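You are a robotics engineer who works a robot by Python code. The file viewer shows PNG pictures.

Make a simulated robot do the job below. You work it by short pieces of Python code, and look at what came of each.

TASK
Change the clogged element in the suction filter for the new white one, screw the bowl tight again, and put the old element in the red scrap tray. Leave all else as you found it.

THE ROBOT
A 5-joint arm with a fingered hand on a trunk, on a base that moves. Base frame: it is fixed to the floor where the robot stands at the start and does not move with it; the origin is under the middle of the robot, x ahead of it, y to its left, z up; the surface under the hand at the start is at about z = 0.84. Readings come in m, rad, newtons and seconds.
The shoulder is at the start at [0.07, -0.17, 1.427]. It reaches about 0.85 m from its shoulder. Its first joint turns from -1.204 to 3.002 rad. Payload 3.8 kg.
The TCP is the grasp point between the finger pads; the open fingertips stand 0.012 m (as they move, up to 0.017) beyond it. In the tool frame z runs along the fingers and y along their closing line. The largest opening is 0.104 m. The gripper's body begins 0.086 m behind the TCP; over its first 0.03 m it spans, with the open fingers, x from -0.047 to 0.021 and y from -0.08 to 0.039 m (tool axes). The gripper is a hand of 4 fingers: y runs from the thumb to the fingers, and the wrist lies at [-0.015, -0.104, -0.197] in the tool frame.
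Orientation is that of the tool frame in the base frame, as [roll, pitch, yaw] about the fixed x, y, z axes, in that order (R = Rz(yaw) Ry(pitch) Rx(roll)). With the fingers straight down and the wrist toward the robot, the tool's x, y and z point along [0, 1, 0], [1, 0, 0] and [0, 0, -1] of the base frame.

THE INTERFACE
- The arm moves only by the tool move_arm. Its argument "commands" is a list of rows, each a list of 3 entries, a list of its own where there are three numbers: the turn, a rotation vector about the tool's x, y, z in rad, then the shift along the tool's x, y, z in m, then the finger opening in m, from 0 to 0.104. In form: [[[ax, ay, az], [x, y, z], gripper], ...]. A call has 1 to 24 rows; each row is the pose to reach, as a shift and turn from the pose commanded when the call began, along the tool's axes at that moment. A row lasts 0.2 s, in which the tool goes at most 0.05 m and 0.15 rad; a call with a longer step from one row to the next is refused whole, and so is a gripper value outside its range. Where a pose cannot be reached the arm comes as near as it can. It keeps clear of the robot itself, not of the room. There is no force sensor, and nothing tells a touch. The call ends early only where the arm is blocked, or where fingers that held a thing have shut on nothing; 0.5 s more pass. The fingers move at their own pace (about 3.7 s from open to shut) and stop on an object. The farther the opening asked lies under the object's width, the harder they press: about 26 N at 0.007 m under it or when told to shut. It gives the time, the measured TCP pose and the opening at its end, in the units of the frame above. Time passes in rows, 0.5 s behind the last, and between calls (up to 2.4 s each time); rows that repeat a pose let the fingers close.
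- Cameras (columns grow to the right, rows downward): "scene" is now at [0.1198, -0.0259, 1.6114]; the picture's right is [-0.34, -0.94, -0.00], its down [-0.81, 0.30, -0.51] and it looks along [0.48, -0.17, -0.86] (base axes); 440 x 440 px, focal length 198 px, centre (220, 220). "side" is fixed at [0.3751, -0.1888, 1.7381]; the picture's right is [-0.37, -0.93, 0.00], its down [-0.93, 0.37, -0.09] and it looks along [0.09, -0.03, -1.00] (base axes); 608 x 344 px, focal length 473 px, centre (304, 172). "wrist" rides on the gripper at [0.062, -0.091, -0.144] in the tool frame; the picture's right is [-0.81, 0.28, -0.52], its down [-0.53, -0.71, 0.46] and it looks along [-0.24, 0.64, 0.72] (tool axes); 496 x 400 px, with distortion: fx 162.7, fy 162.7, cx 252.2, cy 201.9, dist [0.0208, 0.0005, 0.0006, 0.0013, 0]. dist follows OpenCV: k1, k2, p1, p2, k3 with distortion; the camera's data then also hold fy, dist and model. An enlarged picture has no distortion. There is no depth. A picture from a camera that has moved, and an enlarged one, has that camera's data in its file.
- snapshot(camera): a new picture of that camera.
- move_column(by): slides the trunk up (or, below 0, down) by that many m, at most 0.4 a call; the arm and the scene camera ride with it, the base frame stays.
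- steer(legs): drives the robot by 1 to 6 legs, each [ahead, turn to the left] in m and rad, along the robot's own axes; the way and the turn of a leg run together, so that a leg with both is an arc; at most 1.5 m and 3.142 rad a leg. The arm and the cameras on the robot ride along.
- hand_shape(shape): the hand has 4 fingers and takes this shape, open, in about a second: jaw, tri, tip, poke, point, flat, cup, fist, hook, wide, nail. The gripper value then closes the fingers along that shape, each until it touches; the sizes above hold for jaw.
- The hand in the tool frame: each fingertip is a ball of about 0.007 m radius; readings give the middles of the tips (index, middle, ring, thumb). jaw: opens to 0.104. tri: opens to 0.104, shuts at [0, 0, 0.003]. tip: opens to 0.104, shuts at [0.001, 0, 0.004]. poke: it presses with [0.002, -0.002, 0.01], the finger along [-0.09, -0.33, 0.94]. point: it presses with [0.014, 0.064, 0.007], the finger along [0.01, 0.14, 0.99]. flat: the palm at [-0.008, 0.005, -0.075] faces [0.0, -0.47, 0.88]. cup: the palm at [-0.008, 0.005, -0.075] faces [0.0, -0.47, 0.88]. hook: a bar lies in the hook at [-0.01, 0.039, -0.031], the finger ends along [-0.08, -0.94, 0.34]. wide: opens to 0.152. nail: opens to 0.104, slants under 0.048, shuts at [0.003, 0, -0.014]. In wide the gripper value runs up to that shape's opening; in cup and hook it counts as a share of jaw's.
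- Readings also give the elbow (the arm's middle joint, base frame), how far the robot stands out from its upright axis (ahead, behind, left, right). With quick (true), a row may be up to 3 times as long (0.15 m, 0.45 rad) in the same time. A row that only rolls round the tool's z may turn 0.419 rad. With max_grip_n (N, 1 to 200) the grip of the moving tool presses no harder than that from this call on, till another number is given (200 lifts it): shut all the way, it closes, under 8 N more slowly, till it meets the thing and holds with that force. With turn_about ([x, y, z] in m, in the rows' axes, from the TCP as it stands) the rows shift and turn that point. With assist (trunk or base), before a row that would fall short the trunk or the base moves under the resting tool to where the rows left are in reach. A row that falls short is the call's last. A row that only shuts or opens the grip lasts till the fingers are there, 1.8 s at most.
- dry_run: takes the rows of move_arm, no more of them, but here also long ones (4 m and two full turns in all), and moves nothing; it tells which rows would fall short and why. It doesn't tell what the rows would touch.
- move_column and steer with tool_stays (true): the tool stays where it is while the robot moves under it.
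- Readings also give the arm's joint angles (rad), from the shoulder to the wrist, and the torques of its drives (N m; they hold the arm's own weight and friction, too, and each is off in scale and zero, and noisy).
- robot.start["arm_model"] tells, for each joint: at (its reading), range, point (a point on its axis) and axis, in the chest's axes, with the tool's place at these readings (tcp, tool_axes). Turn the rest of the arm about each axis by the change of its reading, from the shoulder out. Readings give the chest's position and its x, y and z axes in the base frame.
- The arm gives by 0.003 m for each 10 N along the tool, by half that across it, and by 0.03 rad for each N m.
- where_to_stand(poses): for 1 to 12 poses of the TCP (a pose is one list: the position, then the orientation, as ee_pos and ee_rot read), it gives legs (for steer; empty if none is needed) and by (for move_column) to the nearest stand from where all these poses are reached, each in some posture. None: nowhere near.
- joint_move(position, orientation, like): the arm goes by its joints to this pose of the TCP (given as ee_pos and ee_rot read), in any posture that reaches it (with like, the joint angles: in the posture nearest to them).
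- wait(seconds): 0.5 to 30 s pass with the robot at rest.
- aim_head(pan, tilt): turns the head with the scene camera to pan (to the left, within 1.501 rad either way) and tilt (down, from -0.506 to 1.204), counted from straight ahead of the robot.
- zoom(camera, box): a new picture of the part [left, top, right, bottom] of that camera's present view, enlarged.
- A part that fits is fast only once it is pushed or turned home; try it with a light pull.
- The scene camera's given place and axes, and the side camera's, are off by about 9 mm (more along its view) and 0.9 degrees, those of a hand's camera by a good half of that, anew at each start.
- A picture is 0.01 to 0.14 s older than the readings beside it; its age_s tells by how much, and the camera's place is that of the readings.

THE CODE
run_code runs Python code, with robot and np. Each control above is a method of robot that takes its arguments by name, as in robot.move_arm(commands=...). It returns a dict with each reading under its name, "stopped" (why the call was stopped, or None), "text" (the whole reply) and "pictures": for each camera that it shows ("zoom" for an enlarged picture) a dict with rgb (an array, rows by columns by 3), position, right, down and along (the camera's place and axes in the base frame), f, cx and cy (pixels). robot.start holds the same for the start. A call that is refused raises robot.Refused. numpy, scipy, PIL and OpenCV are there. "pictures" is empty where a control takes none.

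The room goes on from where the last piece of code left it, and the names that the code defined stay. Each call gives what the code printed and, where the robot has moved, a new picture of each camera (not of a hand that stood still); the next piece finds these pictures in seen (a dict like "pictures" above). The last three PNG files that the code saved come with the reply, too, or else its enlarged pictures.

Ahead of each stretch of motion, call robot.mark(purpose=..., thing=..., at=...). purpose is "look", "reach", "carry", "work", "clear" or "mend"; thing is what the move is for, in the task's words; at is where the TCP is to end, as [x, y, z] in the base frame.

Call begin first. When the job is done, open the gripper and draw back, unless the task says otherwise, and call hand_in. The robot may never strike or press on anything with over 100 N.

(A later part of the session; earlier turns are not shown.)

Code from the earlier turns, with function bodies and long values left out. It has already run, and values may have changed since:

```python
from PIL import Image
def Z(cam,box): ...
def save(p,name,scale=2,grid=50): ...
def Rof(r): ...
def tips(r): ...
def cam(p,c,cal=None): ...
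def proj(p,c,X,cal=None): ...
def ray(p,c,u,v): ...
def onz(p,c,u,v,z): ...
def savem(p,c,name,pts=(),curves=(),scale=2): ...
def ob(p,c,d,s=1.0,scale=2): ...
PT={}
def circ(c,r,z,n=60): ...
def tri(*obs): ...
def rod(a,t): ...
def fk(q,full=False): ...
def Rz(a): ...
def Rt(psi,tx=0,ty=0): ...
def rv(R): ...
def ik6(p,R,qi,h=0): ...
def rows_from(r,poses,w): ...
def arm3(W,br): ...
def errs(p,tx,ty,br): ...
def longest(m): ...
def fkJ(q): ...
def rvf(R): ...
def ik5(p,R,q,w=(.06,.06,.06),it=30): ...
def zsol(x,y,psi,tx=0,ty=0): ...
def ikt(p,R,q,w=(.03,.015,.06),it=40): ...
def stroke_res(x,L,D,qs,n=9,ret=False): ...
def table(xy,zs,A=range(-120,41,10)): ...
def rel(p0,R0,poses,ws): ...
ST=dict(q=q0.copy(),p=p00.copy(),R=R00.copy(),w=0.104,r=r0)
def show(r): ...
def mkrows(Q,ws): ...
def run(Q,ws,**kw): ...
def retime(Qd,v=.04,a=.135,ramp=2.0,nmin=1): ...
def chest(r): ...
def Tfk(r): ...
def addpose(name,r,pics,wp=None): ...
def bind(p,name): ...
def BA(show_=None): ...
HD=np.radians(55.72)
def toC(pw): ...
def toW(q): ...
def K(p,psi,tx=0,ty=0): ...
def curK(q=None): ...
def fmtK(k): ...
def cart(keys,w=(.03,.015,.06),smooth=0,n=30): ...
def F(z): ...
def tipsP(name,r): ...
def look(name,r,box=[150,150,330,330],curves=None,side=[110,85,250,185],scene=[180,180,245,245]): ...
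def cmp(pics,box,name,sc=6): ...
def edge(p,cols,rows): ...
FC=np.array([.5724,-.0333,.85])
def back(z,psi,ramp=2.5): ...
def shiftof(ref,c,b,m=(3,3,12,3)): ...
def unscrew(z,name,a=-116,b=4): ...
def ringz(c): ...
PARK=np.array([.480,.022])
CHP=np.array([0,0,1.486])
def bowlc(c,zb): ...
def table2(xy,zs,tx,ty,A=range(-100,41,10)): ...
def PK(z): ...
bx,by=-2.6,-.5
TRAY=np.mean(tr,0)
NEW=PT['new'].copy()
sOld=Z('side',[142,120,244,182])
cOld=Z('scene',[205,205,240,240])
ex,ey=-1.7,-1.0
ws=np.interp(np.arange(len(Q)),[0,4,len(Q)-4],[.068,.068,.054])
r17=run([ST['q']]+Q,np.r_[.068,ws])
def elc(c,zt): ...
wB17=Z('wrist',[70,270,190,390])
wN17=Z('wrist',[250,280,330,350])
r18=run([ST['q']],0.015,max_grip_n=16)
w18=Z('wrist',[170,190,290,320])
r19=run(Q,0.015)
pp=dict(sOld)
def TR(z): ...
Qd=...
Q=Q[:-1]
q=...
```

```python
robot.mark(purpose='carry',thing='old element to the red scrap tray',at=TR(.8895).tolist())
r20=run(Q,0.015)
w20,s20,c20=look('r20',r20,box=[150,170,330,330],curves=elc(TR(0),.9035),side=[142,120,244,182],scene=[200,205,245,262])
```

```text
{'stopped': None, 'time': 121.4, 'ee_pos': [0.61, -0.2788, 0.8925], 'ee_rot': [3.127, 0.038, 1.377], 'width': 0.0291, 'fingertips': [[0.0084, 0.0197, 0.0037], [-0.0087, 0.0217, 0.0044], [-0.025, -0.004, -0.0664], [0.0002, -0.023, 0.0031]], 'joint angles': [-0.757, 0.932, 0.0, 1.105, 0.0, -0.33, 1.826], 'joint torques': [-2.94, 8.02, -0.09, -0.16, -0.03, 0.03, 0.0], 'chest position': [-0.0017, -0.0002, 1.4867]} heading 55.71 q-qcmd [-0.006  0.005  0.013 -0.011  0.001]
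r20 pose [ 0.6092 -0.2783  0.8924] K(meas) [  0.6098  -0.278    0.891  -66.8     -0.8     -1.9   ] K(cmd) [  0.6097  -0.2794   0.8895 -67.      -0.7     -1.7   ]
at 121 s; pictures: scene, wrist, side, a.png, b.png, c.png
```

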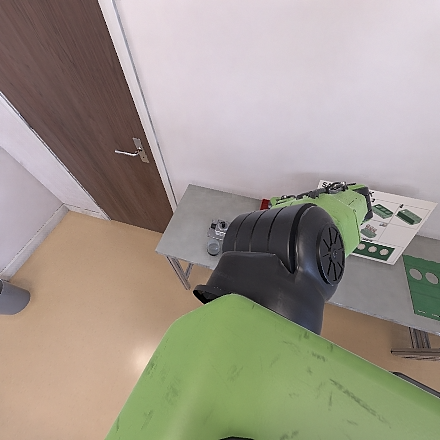

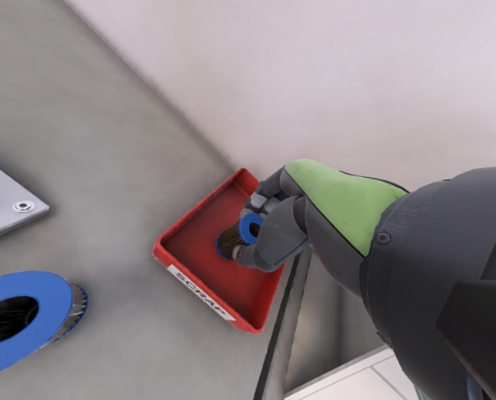

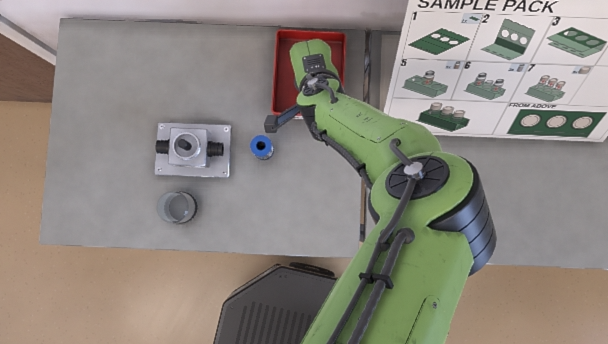

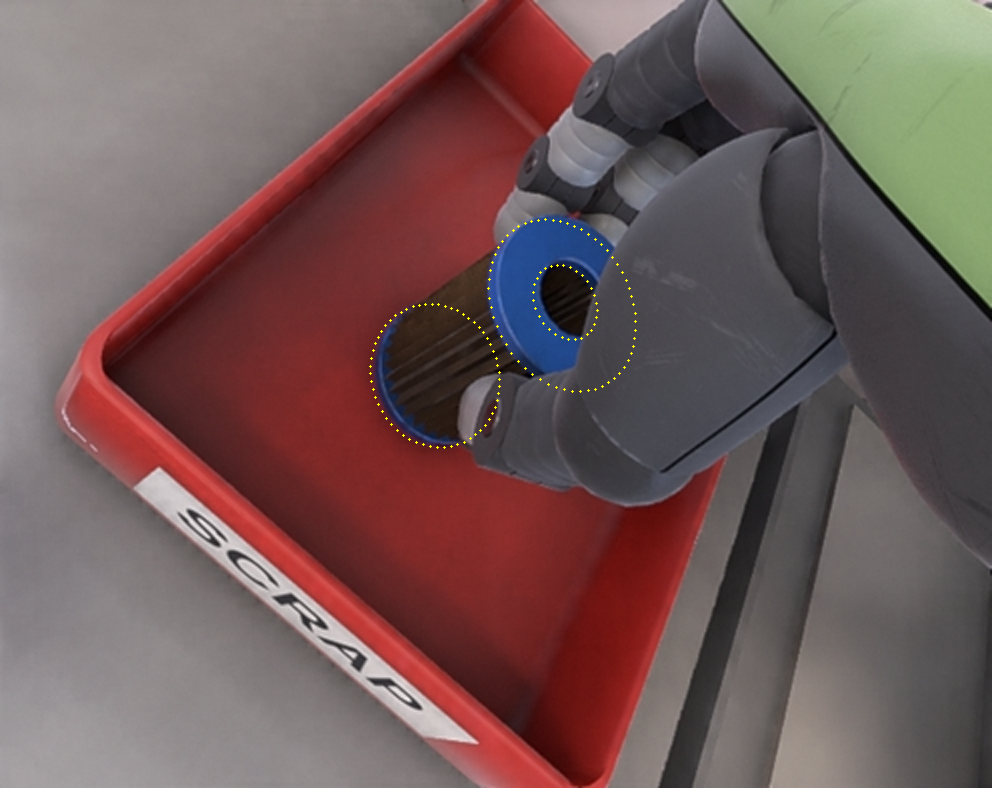

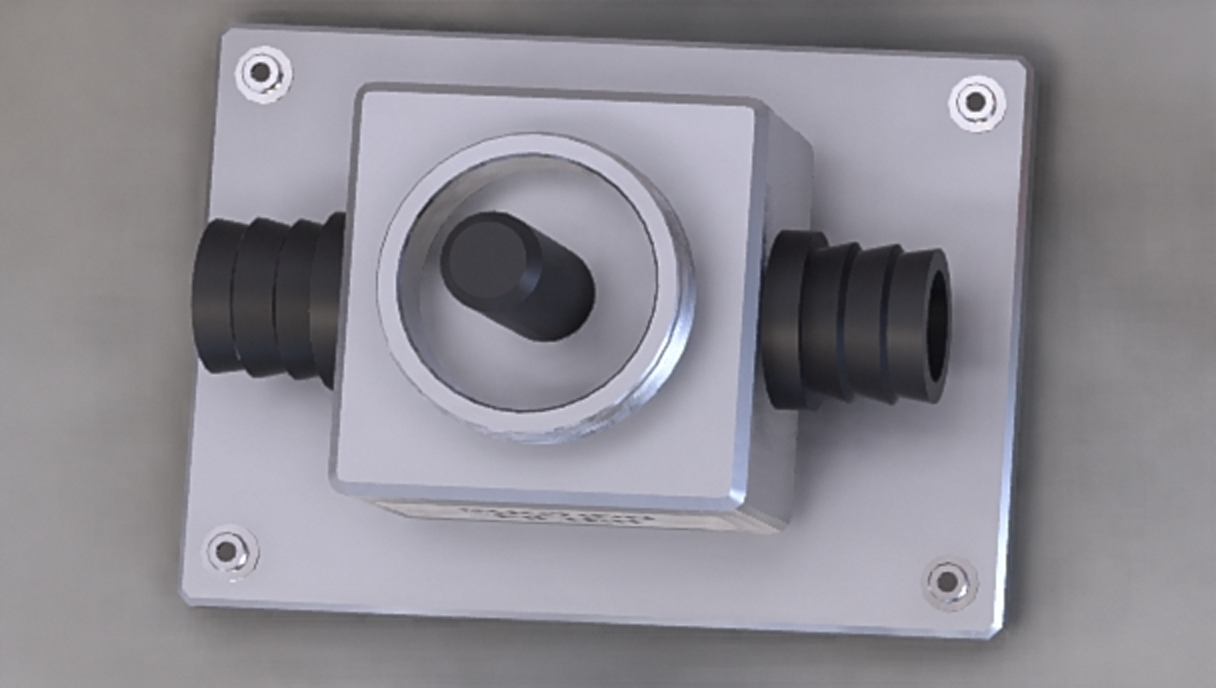

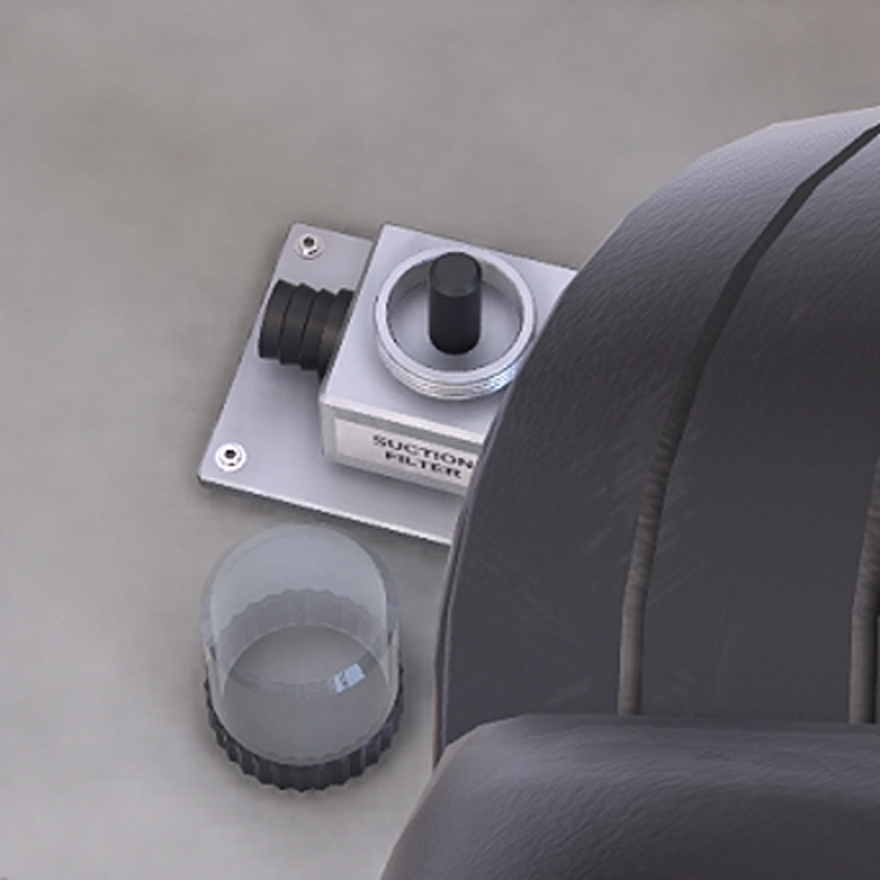

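```python
sB20=Z('side',[135,178,237,238]); cB20=Z('scene',[195,230,235,270])
print('post top',tri((s20,'side',489,259),(c20,'scene',456,273)))
def N(z): return np.r_[NEW[:2],z]
nx,ny=-2.5,-.5
table2(NEW,[.887],nx,ny,A=range(-110,-95,2))
robot.mark(purpose='clear',thing='old element in the scrap tray',at=TR(.935).tolist())
Qd=cart([K(TR(.93),-70,ex,ey),K(.5*TR(.945)+.5*N(.945),-82,nx,ny),K(N(.93),-94,nx,ny),K(N(.886),-103.5,nx,ny)],smooth=120)
Q=retime(Qd,v=.028,a=.13,ramp=2.5)
for q in Q: print(fmtK(curK(q)))
robot.mark(purpose='reach',thing='new white element',at=N(.886).tolist())
r21=run([ST['q']]+Q,.055)
w21,s21,c21=look('r21',r21,box=[170,190,290,320],curves=elc(NEW,.9017),side=[190,20,370,190]); savem(sB20,'side','c.png',[],bowlc(PARK,.841))
```

```text
post top [ 0.57286526 -0.03312309  0.92230807]
       -110 -108 -106 -104 -102 -100  -98  -96
0.887   1.7  1.2  0.7  0.2  0.2  0.6  1.1  1.5
path err mm [0. 0. 0.] deg [1.1 2.6 0.1] max dq 0.013 qmin [-1.01  0.7   1.09 -1.27  1.82]
[  0.6097  -0.2794   0.8947 -67.4     -0.7     -1.7   ]
[  0.6095  -0.2792   0.9104 -68.6     -0.8     -2.1   ]
[  0.6025  -0.2693   0.9302 -71.9     -1.2     -2.4   ]
[  0.588   -0.2489   0.9373 -76.      -1.9     -1.4   ]
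[  0.573   -0.2278   0.9414 -80.1     -2.6      0.2   ]
[  0.558   -0.2066   0.9411 -84.3     -3.2      1.6   ]
[  0.5431  -0.1856   0.9367 -88.4     -3.6      2.1   ]
[  0.5288  -0.1655   0.9284 -93.1     -3.5      1.4   ]
[  0.5233  -0.1577   0.9069 -98.9     -3.       0.3   ]
[   0.5232   -0.1576    0.8912 -102.4      -2.7      -0.3   ]
[   0.5232   -0.1576    0.886  -103.5      -2.5      -0.4   ]
{'stopped': None, 'time': 125.1, 'ee_pos': [0.5235, -0.1568, 0.8864], 'ee_rot': [3.099, 0.009, 0.739], 'width': 0.0544, 'fingertips': [[0.0091, 0.0338, 0.004], [-0.0086, 0.0347, 0.0036], [-0.0247, -0.0065, -0.055], [0.0004, -0.0356, 0.003]], 'joint angles': [-0.579, 0.702, 0.0, 1.573, 0.0, -1.274, 2.114], 'joint torques': [-2.48, 7.56, -0.05, 2.17, -0.04, -0.22, 0.08], 'chest position': [-0.0009, -0.0003, 1.4866]} heading 55.71 q-qcmd [-0.001  0.     0.004 -0.002 -0.   ]
r21 pose [ 0.5227 -0.1567  0.8869] K(meas) [   0.523    -0.1564    0.8866 -103.4      -2.5      -0.4   ] K(cmd) [   0.5232   -0.1576    0.886  -103.5      -2.5      -0.4   ]
at 125 s; pictures: scene, wrist, side, a.png, b.png, c.png
```

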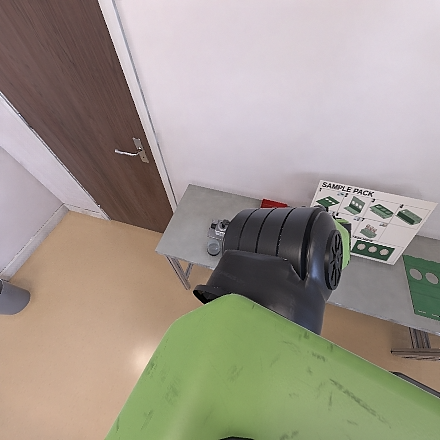

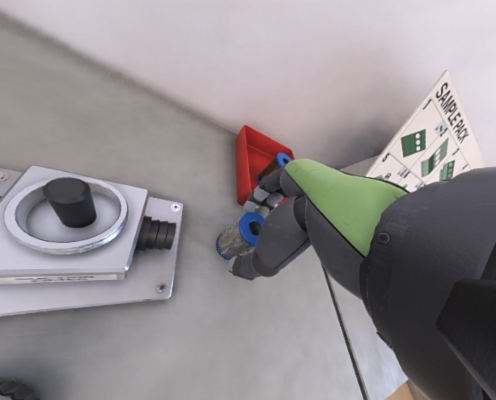

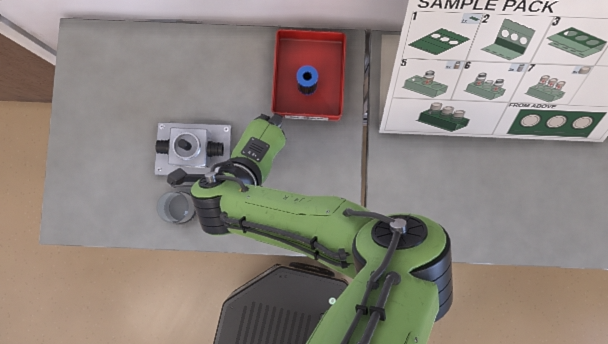

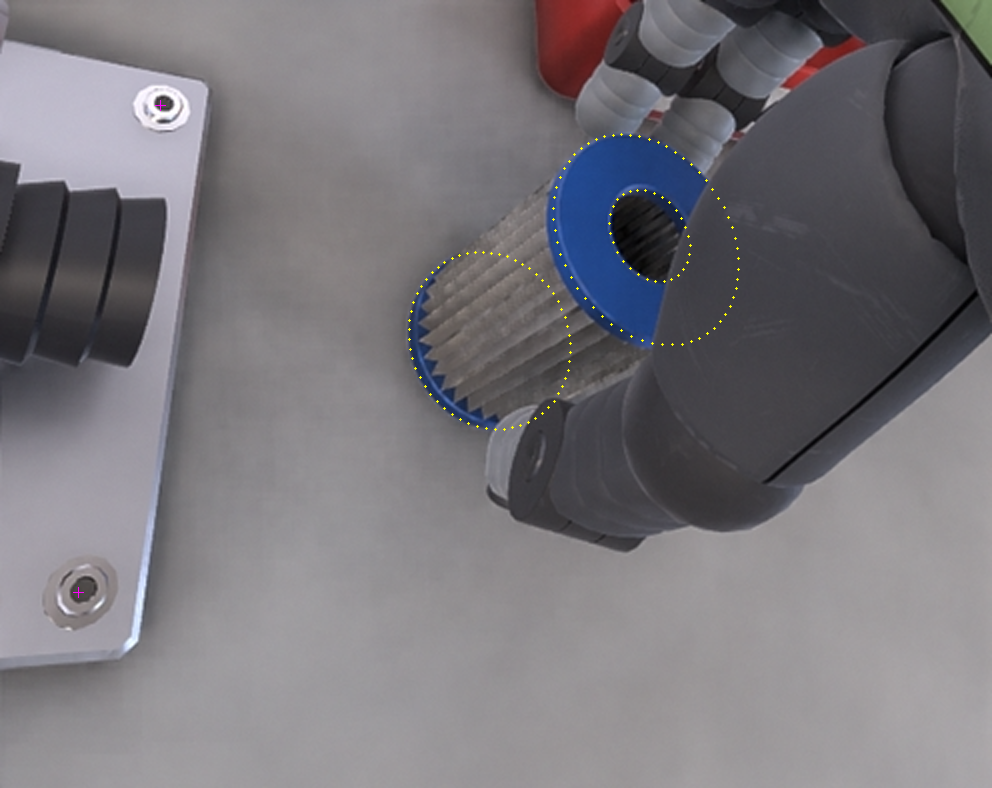

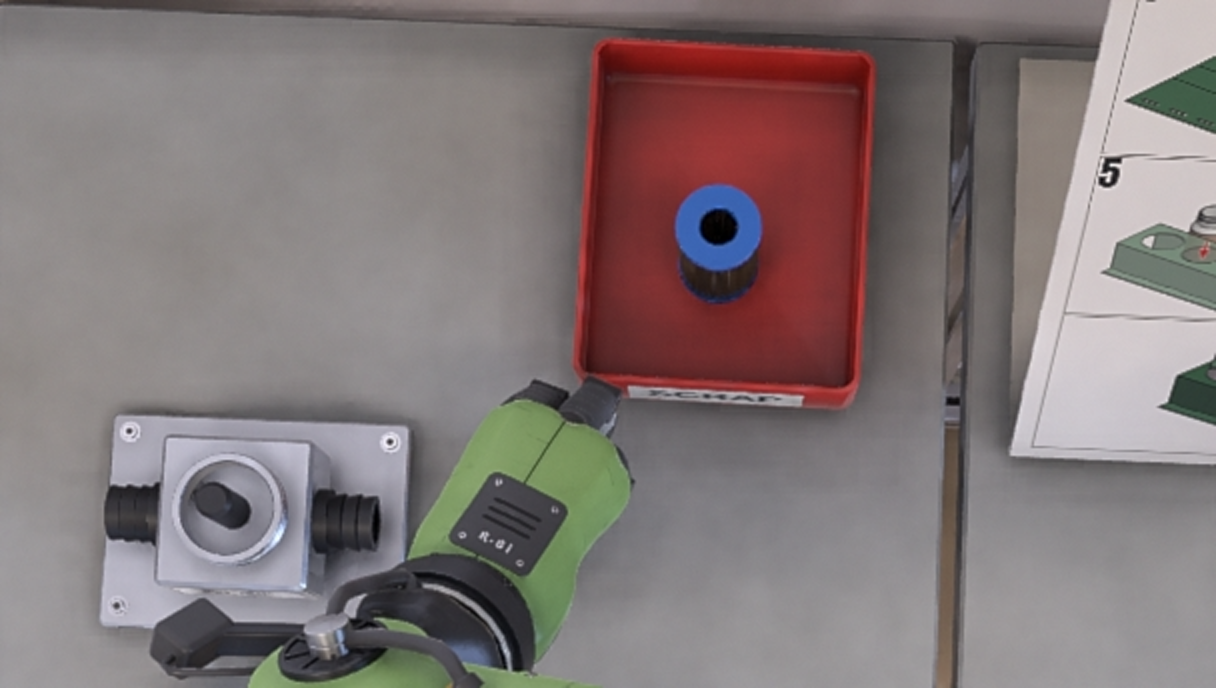

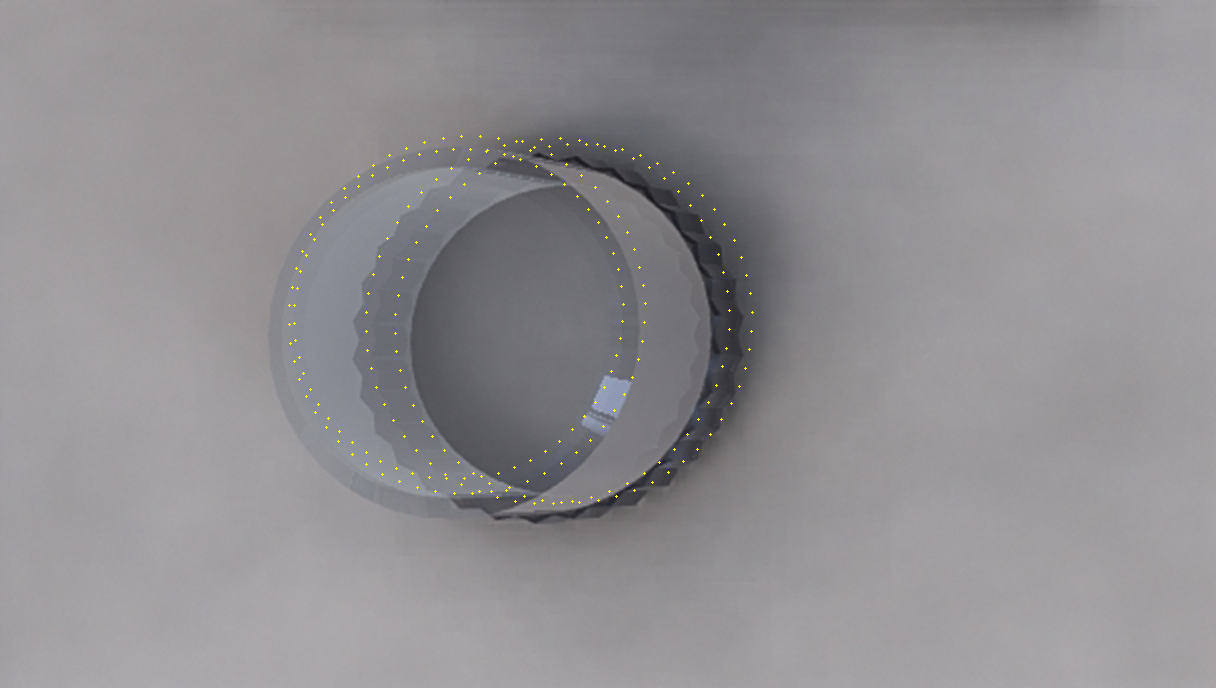

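```python
wP21=Z('wrist',[0,150,190,320]); bind(wP21,'r21')
robot.mark(purpose='carry',thing='new white element onto the filter post',at=F(.934).tolist())
OFF=np.array([.001,-.001,0])
Qd=cart([K(N(.935),-88,nx,ny),K(.7*N(.972)+.3*F(.972),-74,nx,ny),K(.25*N(.982)+.75*F(.982),-58,nx,ny),K(F(.98)+OFF,-48,nx,ny),K(F(.9735)+OFF,-47,nx,ny)],smooth=100)
Q=retime(Qd,v=.028,a=.125,ramp=3)
for q in Q: print(fmtK(curK(q)),np.linalg.norm(curK(q)[:2]-FC[:2]).round(3))
r22=run([ST['q']]+Q,.015)
w22,s22,c22=look('r22',r22,box=[180,200,280,300],curves=elc(FC,.9893)+[circ(FC,.0075,.889,20),circ(FC,.0205,.901),circ(FC,.024,.901)],scene=[203,203,243,243]); savem(c22,'scene','c.png',[PT['sBL']],elc(FC,.9893)+[circ(FC,.0075,.889,20),circ(FC,.024,.901)])
```

```text
path err mm [0. 0. 0.] deg [0.8 0.6 0. ] max dq 0.009 qmin [-0.88  0.7   1.57 -1.27  1.61]
[   0.5232   -0.1576    0.8897 -102.3      -2.6      -0.4   ] 0.134
[  0.5232  -0.1576   0.9009 -98.8     -2.6     -0.3   ] 0.134
[  0.5233  -0.1572   0.9196 -92.8     -2.7     -0.1   ] 0.133
[  0.5261  -0.1502   0.9407 -85.7     -2.7     -0.1   ] 0.126
[  0.5331  -0.1325   0.9595 -78.6     -2.7     -0.1   ] 0.107
[  0.5416  -0.1111   0.9725 -71.5     -2.6     -0.3   ] 0.084
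[  0.5513  -0.0866   0.978  -64.4     -2.5     -0.5   ] 0.057
[  0.561   -0.0625   0.9812 -57.2     -2.7     -0.3   ] 0.031
[  0.5689  -0.0444   0.9806 -51.3     -3.      -0.1   ] 0.012
[  0.5732  -0.0347   0.9781 -47.8     -3.3      0.    ] 0.002
[  0.5734  -0.0343   0.9735 -47.      -3.2     -0.1   ] 0.001
{'stopped': None, 'time': 128.5, 'ee_pos': [0.5721, -0.0341, 0.9743], 'ee_rot': [3.087, 0.006, 1.73], 'width': 0.0296, 'fingertips': [[0.0089, 0.0214, 0.0037], [-0.0094, 0.021, 0.0038], [-0.0245, -0.0045, -0.0658], [-0.0015, -0.0226, 0.002]], 'joint angles': [-0.702, 1.004, 0.0, 1.838, 0.0, -0.862, 1.593], 'joint torques': [0.46, 8.0, -0.21, 2.15, -0.04, 0.09, 0.08], 'chest position': [-0.0009, -0.0004, 1.4866]} heading 55.71 q-qcmd [ 0.002 -0.004  0.007 -0.008 -0.012]
r22 pose [ 0.5714 -0.0333  0.9746] K(meas) [  0.5716  -0.0332   0.9738 -46.6     -3.1     -0.5   ] K(cmd) [  0.5734  -0.0343   0.9735 -47.      -3.2     -0.1   ]
at 129 s; pictures: scene, wrist, side, a.png, b.png, c.png
```

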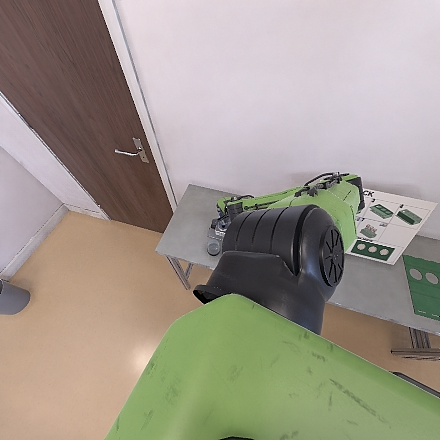

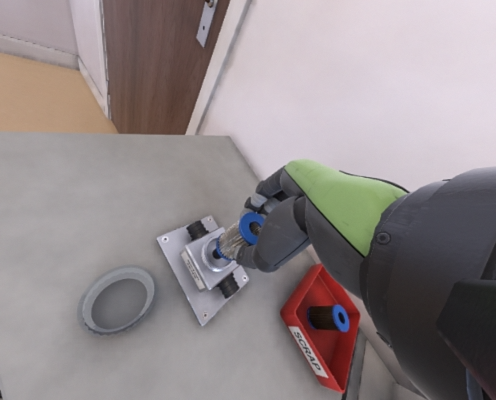

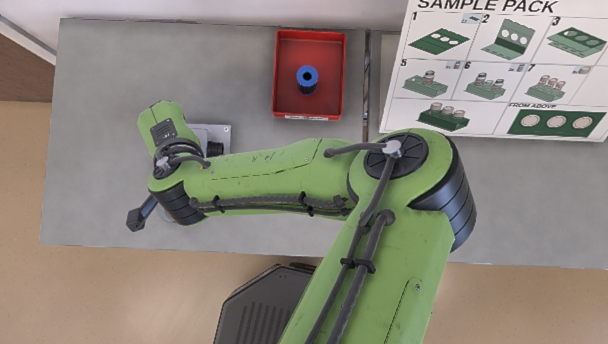

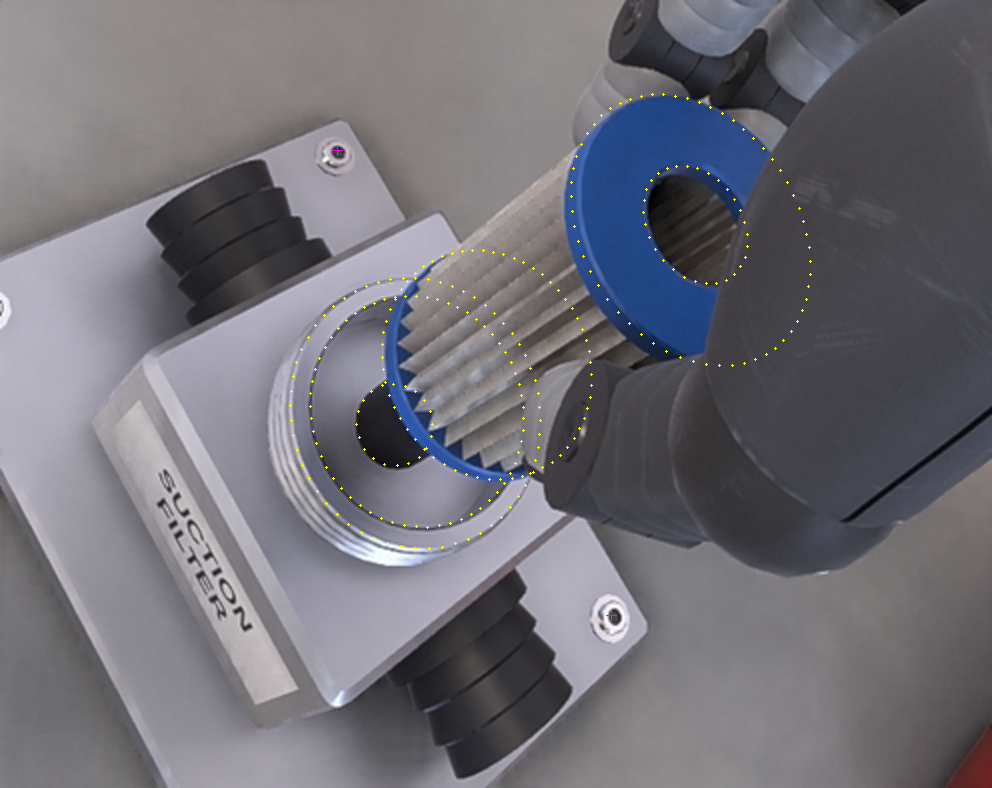

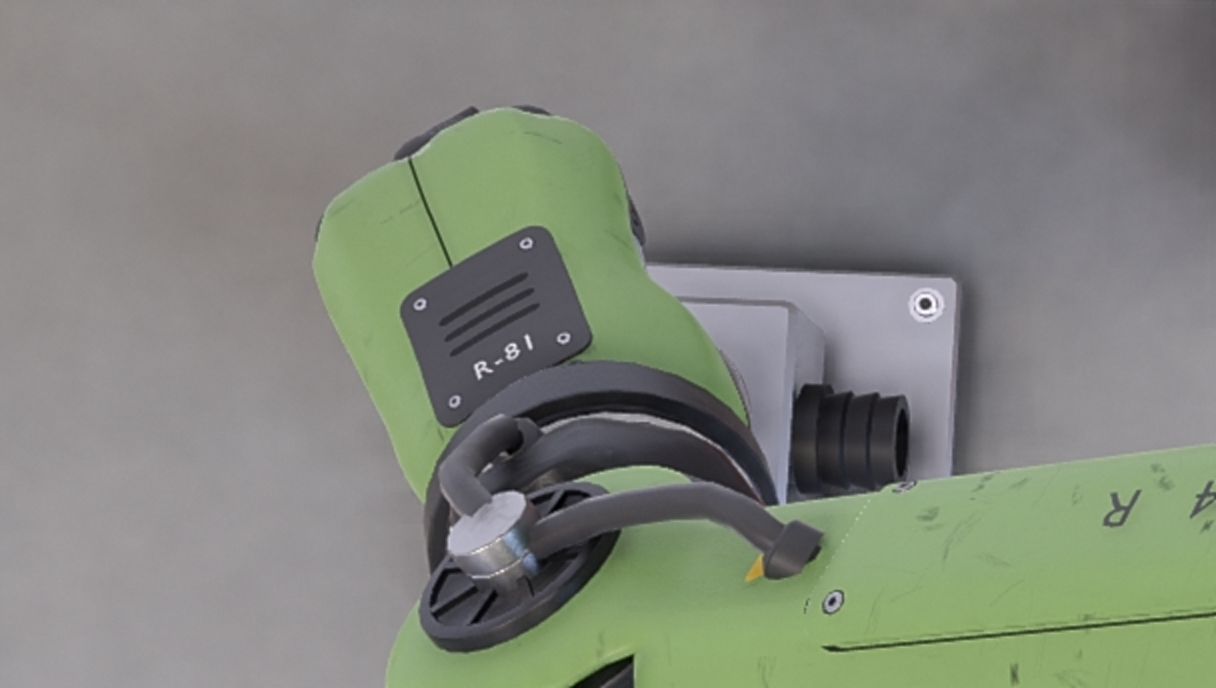

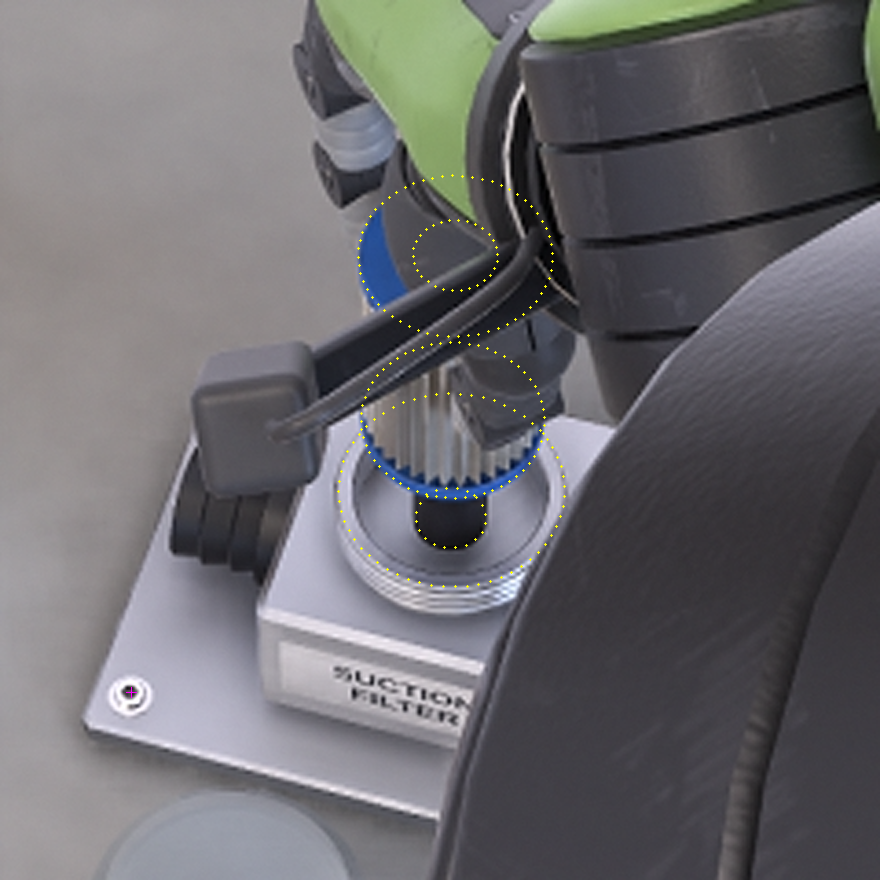

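```python
robot.mark(purpose='work',thing='push the new element home on the post',at=F(.931).tolist())
q=ST['q'];Q=[]
for z in (.971,.967,.963,.958,.952,.946,.941,.937,.934,.932,.930):
    s=(.9735-z)/.0435; q,e=ikt(toC(F(z)+OFF*(1-s)+s*np.array([.0003,-.0005,0])),Rt(*np.radians([-47,-2.8,-.4])),q); Q.append(q)
print(fmtK(curK(Q[-1])))
r23=run(Q,.015)
w23,s23,c23=look('r23',r23,box=[180,200,280,300],curves=elc(FC,.9498)+[circ(FC,.024,.901)],scene=[203,203,243,243]); savem(c23,'scene','c.png',[PT['sBL']],elc(FC,.9498))
```

```text
[  0.5727  -0.0338   0.93   -47.      -1.9     -0.2   ]
{'stopped': None, 'time': 131.0, 'ee_pos': [0.5719, -0.0335, 0.9338], 'ee_rot': [3.107, 0.013, 1.729], 'width': 0.0296, 'fingertips': [[0.0089, 0.0214, 0.0037], [-0.0094, 0.021, 0.0038], [-0.0245, -0.0045, -0.0658], [-0.0015, -0.0226, 0.002]], 'joint angles': [-0.583, 0.84, 0.0, 1.689, 0.0, -0.791, 1.401], 'joint torques': [-1.63, 6.0, -0.1, 1.93, -0.02, 0.1, 0.02], 'chest position': [-0.0012, -0.0013, 1.486]} heading 55.7 q-qcmd [-0.002  0.003  0.012 -0.015 -0.009]
r23 pose [ 0.5719 -0.0329  0.9337] K(meas) [  0.572   -0.0333   0.9322 -46.6     -1.9     -0.8   ] K(cmd) [  0.5727  -0.0338   0.93   -47.      -1.9     -0.2   ]
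at 131 s; pictures: scene, wrist, side, a.png, b.png, c.png
```

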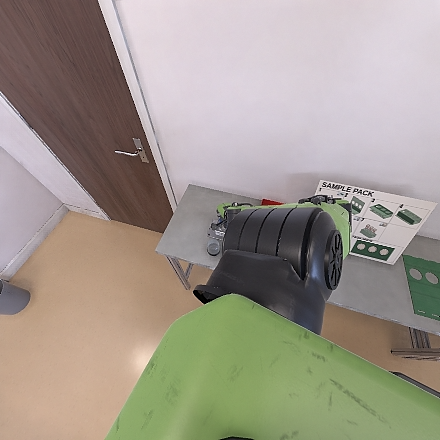

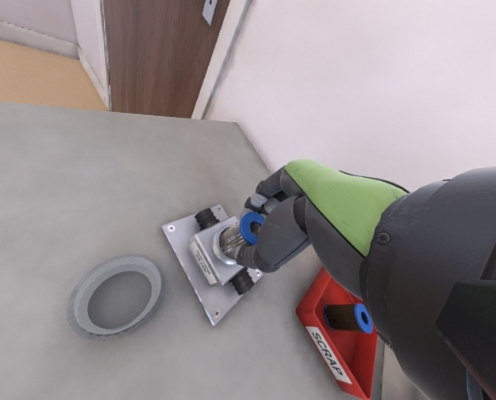

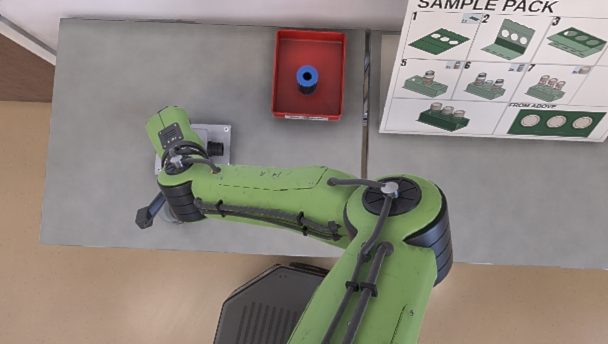

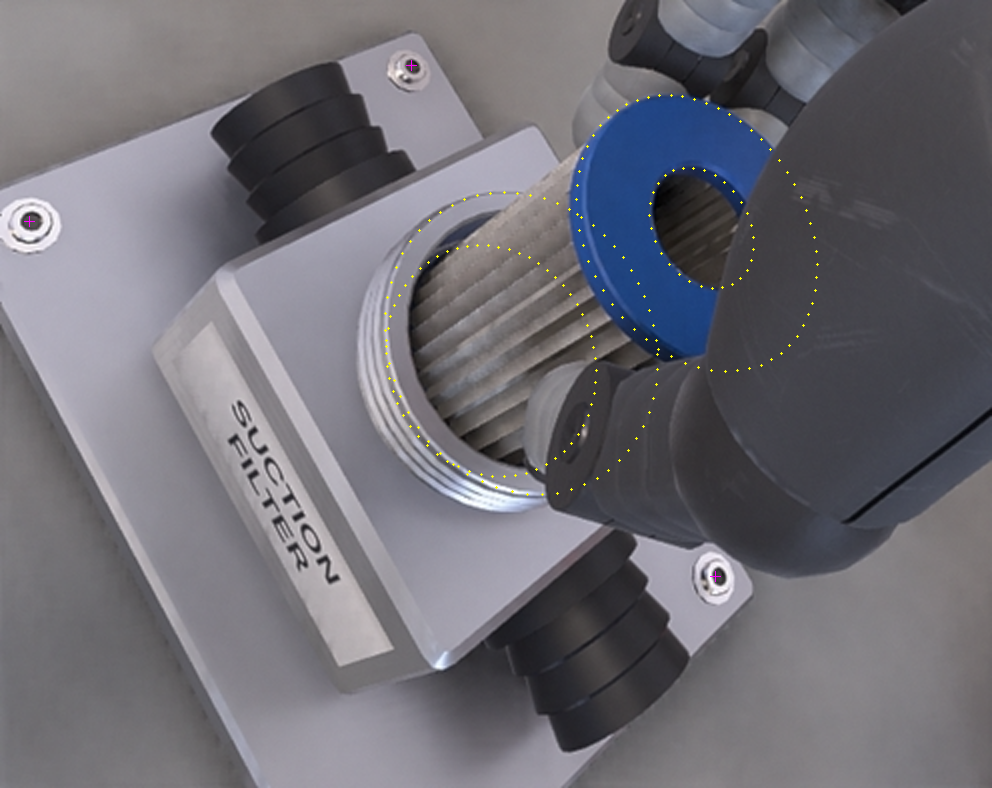

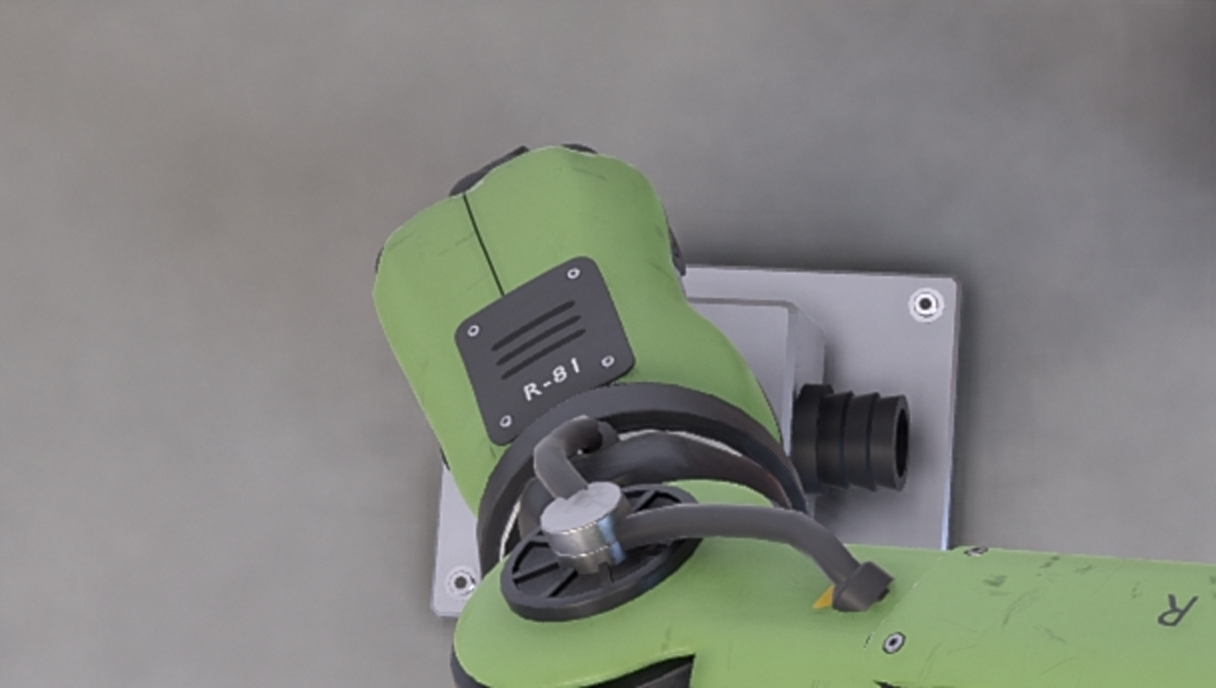

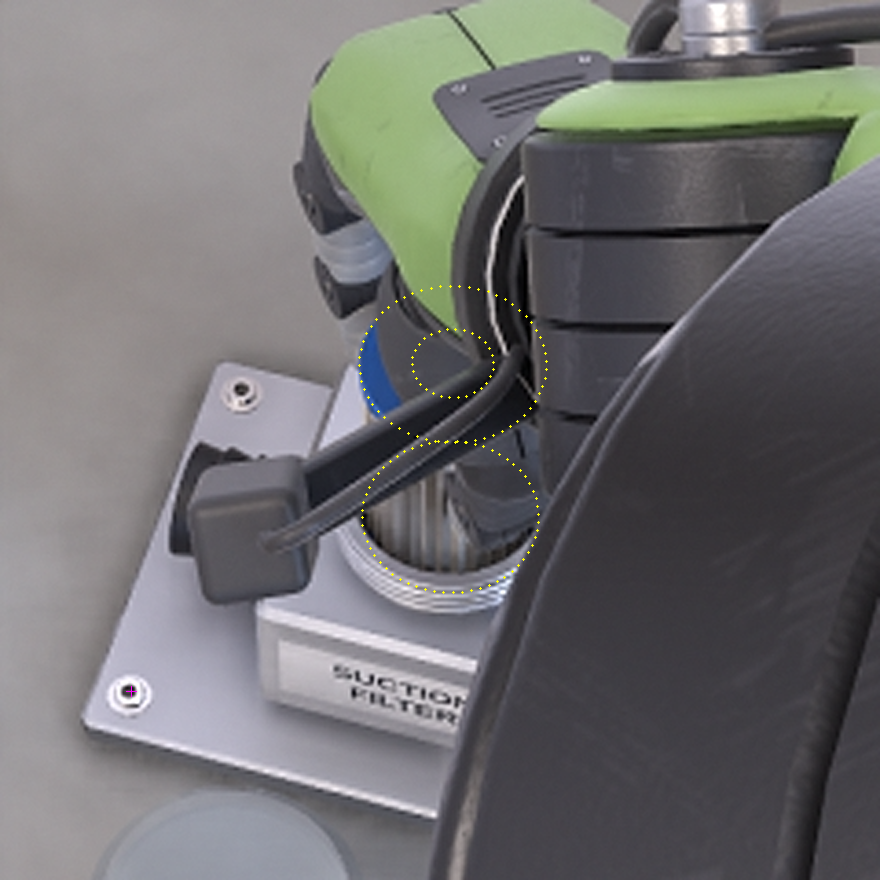

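```python
PARK=np.array([.4781,.0249])
robot.mark(purpose='reach',thing='bowl on the table',at=PK(.886).tolist())
OP=np.array([.0007,-.0005,0])
Qd=cart([K(F(.977),-44,bx,by),K(.4*PK(.98)+.6*F(.98),-36,bx,by),K(.88*PK(.965)+.12*F(.965),-25,bx,by),K(PK(.935)+OP,-20,bx,by),K(PK(.886)+OP,-19,bx,by)],smooth=120)
Q=retime(Qd,v=.026,a=.13,ramp=2.5)
ws=np.interp(np.arange(len(Q)),[0,2,6],[.055,.058,.072])
for q,w in zip(Q,ws):
    p,R=toW(q); t=[p+R@[x,y*(w/2+.007),.004] for x,y in((.009,1),(-.009,1),(0,-1))]; print(fmtK(curK(q)),np.array([(np.linalg.norm((a-FC)[:2]),a[2]) for a in t]).round(3).ravel())
r24=run([ST['q']]+Q,np.r_[.055,ws])
w24,s24,c24=look('r24',r24,box=[170,190,290,320],curves=bowlc(PARK,.841),side=[142,120,244,182],scene=[205,205,240,240])
Image.fromarray(np.concatenate([np.concatenate([sOld['rgb'],s24['rgb']],1),np.pad(np.concatenate([cOld['rgb'],c24['rgb']],1),((0,0),(0,336),(0,0)))],0)).save('c.png')
def bluec(p):
    a=p['rgb'].astype(int); m=(a[...,2]-a[...,0]>80); yy,xx=np.nonzero(m); return xx.mean().round(2),yy.mean().round(2),m.sum()
print(bluec(sOld),bluec(s24),bluec(cOld),bluec(c24),shiftof(cOld,c24,(95,180,135,220),(4,4,4,4)))
```

```text
path err mm [0. 0. 0.] deg [1.7 1.1 0.1] max dq 0.009 qmin [-0.74  0.59  1.68 -0.83  0.81]
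[  0.5727  -0.0337   0.9351 -46.7     -2.1     -0.2   ] [0.036 0.932 0.036 0.932 0.034 0.93 ]
[  0.5725  -0.0336   0.9505 -45.7     -2.6     -0.3   ] [0.037 0.948 0.037 0.948 0.035 0.945]
[  0.5676  -0.0304   0.9735 -43.2     -2.8     -0.4   ] [0.035 0.971 0.033 0.971 0.04  0.968]
[  0.5466  -0.0174   0.9788 -38.5     -1.9     -0.8   ] [0.036 0.976 0.023 0.976 0.062 0.974]
[  0.525   -0.004    0.9763 -33.6     -1.2     -0.7   ] [0.054 0.973 0.037 0.973 0.085 0.972]
[  0.504    0.009    0.9694 -28.5     -0.9     -0.    ] [0.078 0.966 0.06  0.966 0.108 0.965]
[  0.4865   0.0198   0.9551 -23.4     -1.3      0.6   ] [0.1   0.952 0.082 0.952 0.126 0.95 ]
[  0.4796   0.0239   0.9309 -20.2     -2.1      0.3   ] [0.109 0.928 0.091 0.928 0.132 0.925]
[  0.4788   0.0244   0.9065 -19.4     -2.4     -0.    ] [0.111 0.904 0.093 0.904 0.132 0.901]
[  0.4788   0.0244   0.8911 -19.1     -2.5     -0.3   ] [0.111 0.889 0.093 0.889 0.132 0.885]
[  0.4788   0.0244   0.886  -19.      -2.5     -0.3   ] [0.111 0.884 0.093 0.884 0.132 0.88 ]
{'stopped': None, 'time': 134.9, 'ee_pos': [0.4783, 0.0246, 0.8872], 'ee_rot': [3.1, 0.01, 2.216], 'width': 0.069, 'fingertips': [[0.0099, 0.0427, 0.004], [-0.0096, 0.0433, 0.0041], [-0.0248, -0.007, -0.0552], [-0.0004, -0.044, 0.0025]], 'joint angles': [-0.583, 0.592, 0.0, 1.684, 0.0, -0.504, 0.808], 'joint torques': [-1.19, 5.26, 0.0, 3.03, -0.02, 0.33, 0.05], 'chest position': [0.0001, -0.0001, 1.4864]} heading 55.71 q-qcmd [-0.001 -0.     0.006 -0.008 -0.005]
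r24 pose [0.4778 0.0246 0.8872] K(meas) [  0.4782   0.0244   0.8866 -18.8     -2.4     -0.6   ] K(cmd) [  0.4788   0.0244   0.886  -19.      -2.5     -0.3   ]
(np.float64(222.37), np.float64(117.53), np.int64(10047)) (np.float64(223.08), np.float64(118.05), np.int64(9988)) (np.float64(233.01), np.float64(185.26), np.int64(6413)) (np.float64(233.71), np.float64(185.93), np.int64(6415)) (array([0., 0.]), 0.9930903911590576)
at 135 s; pictures: scene, wrist, side, a.png, b.png, c.png
```

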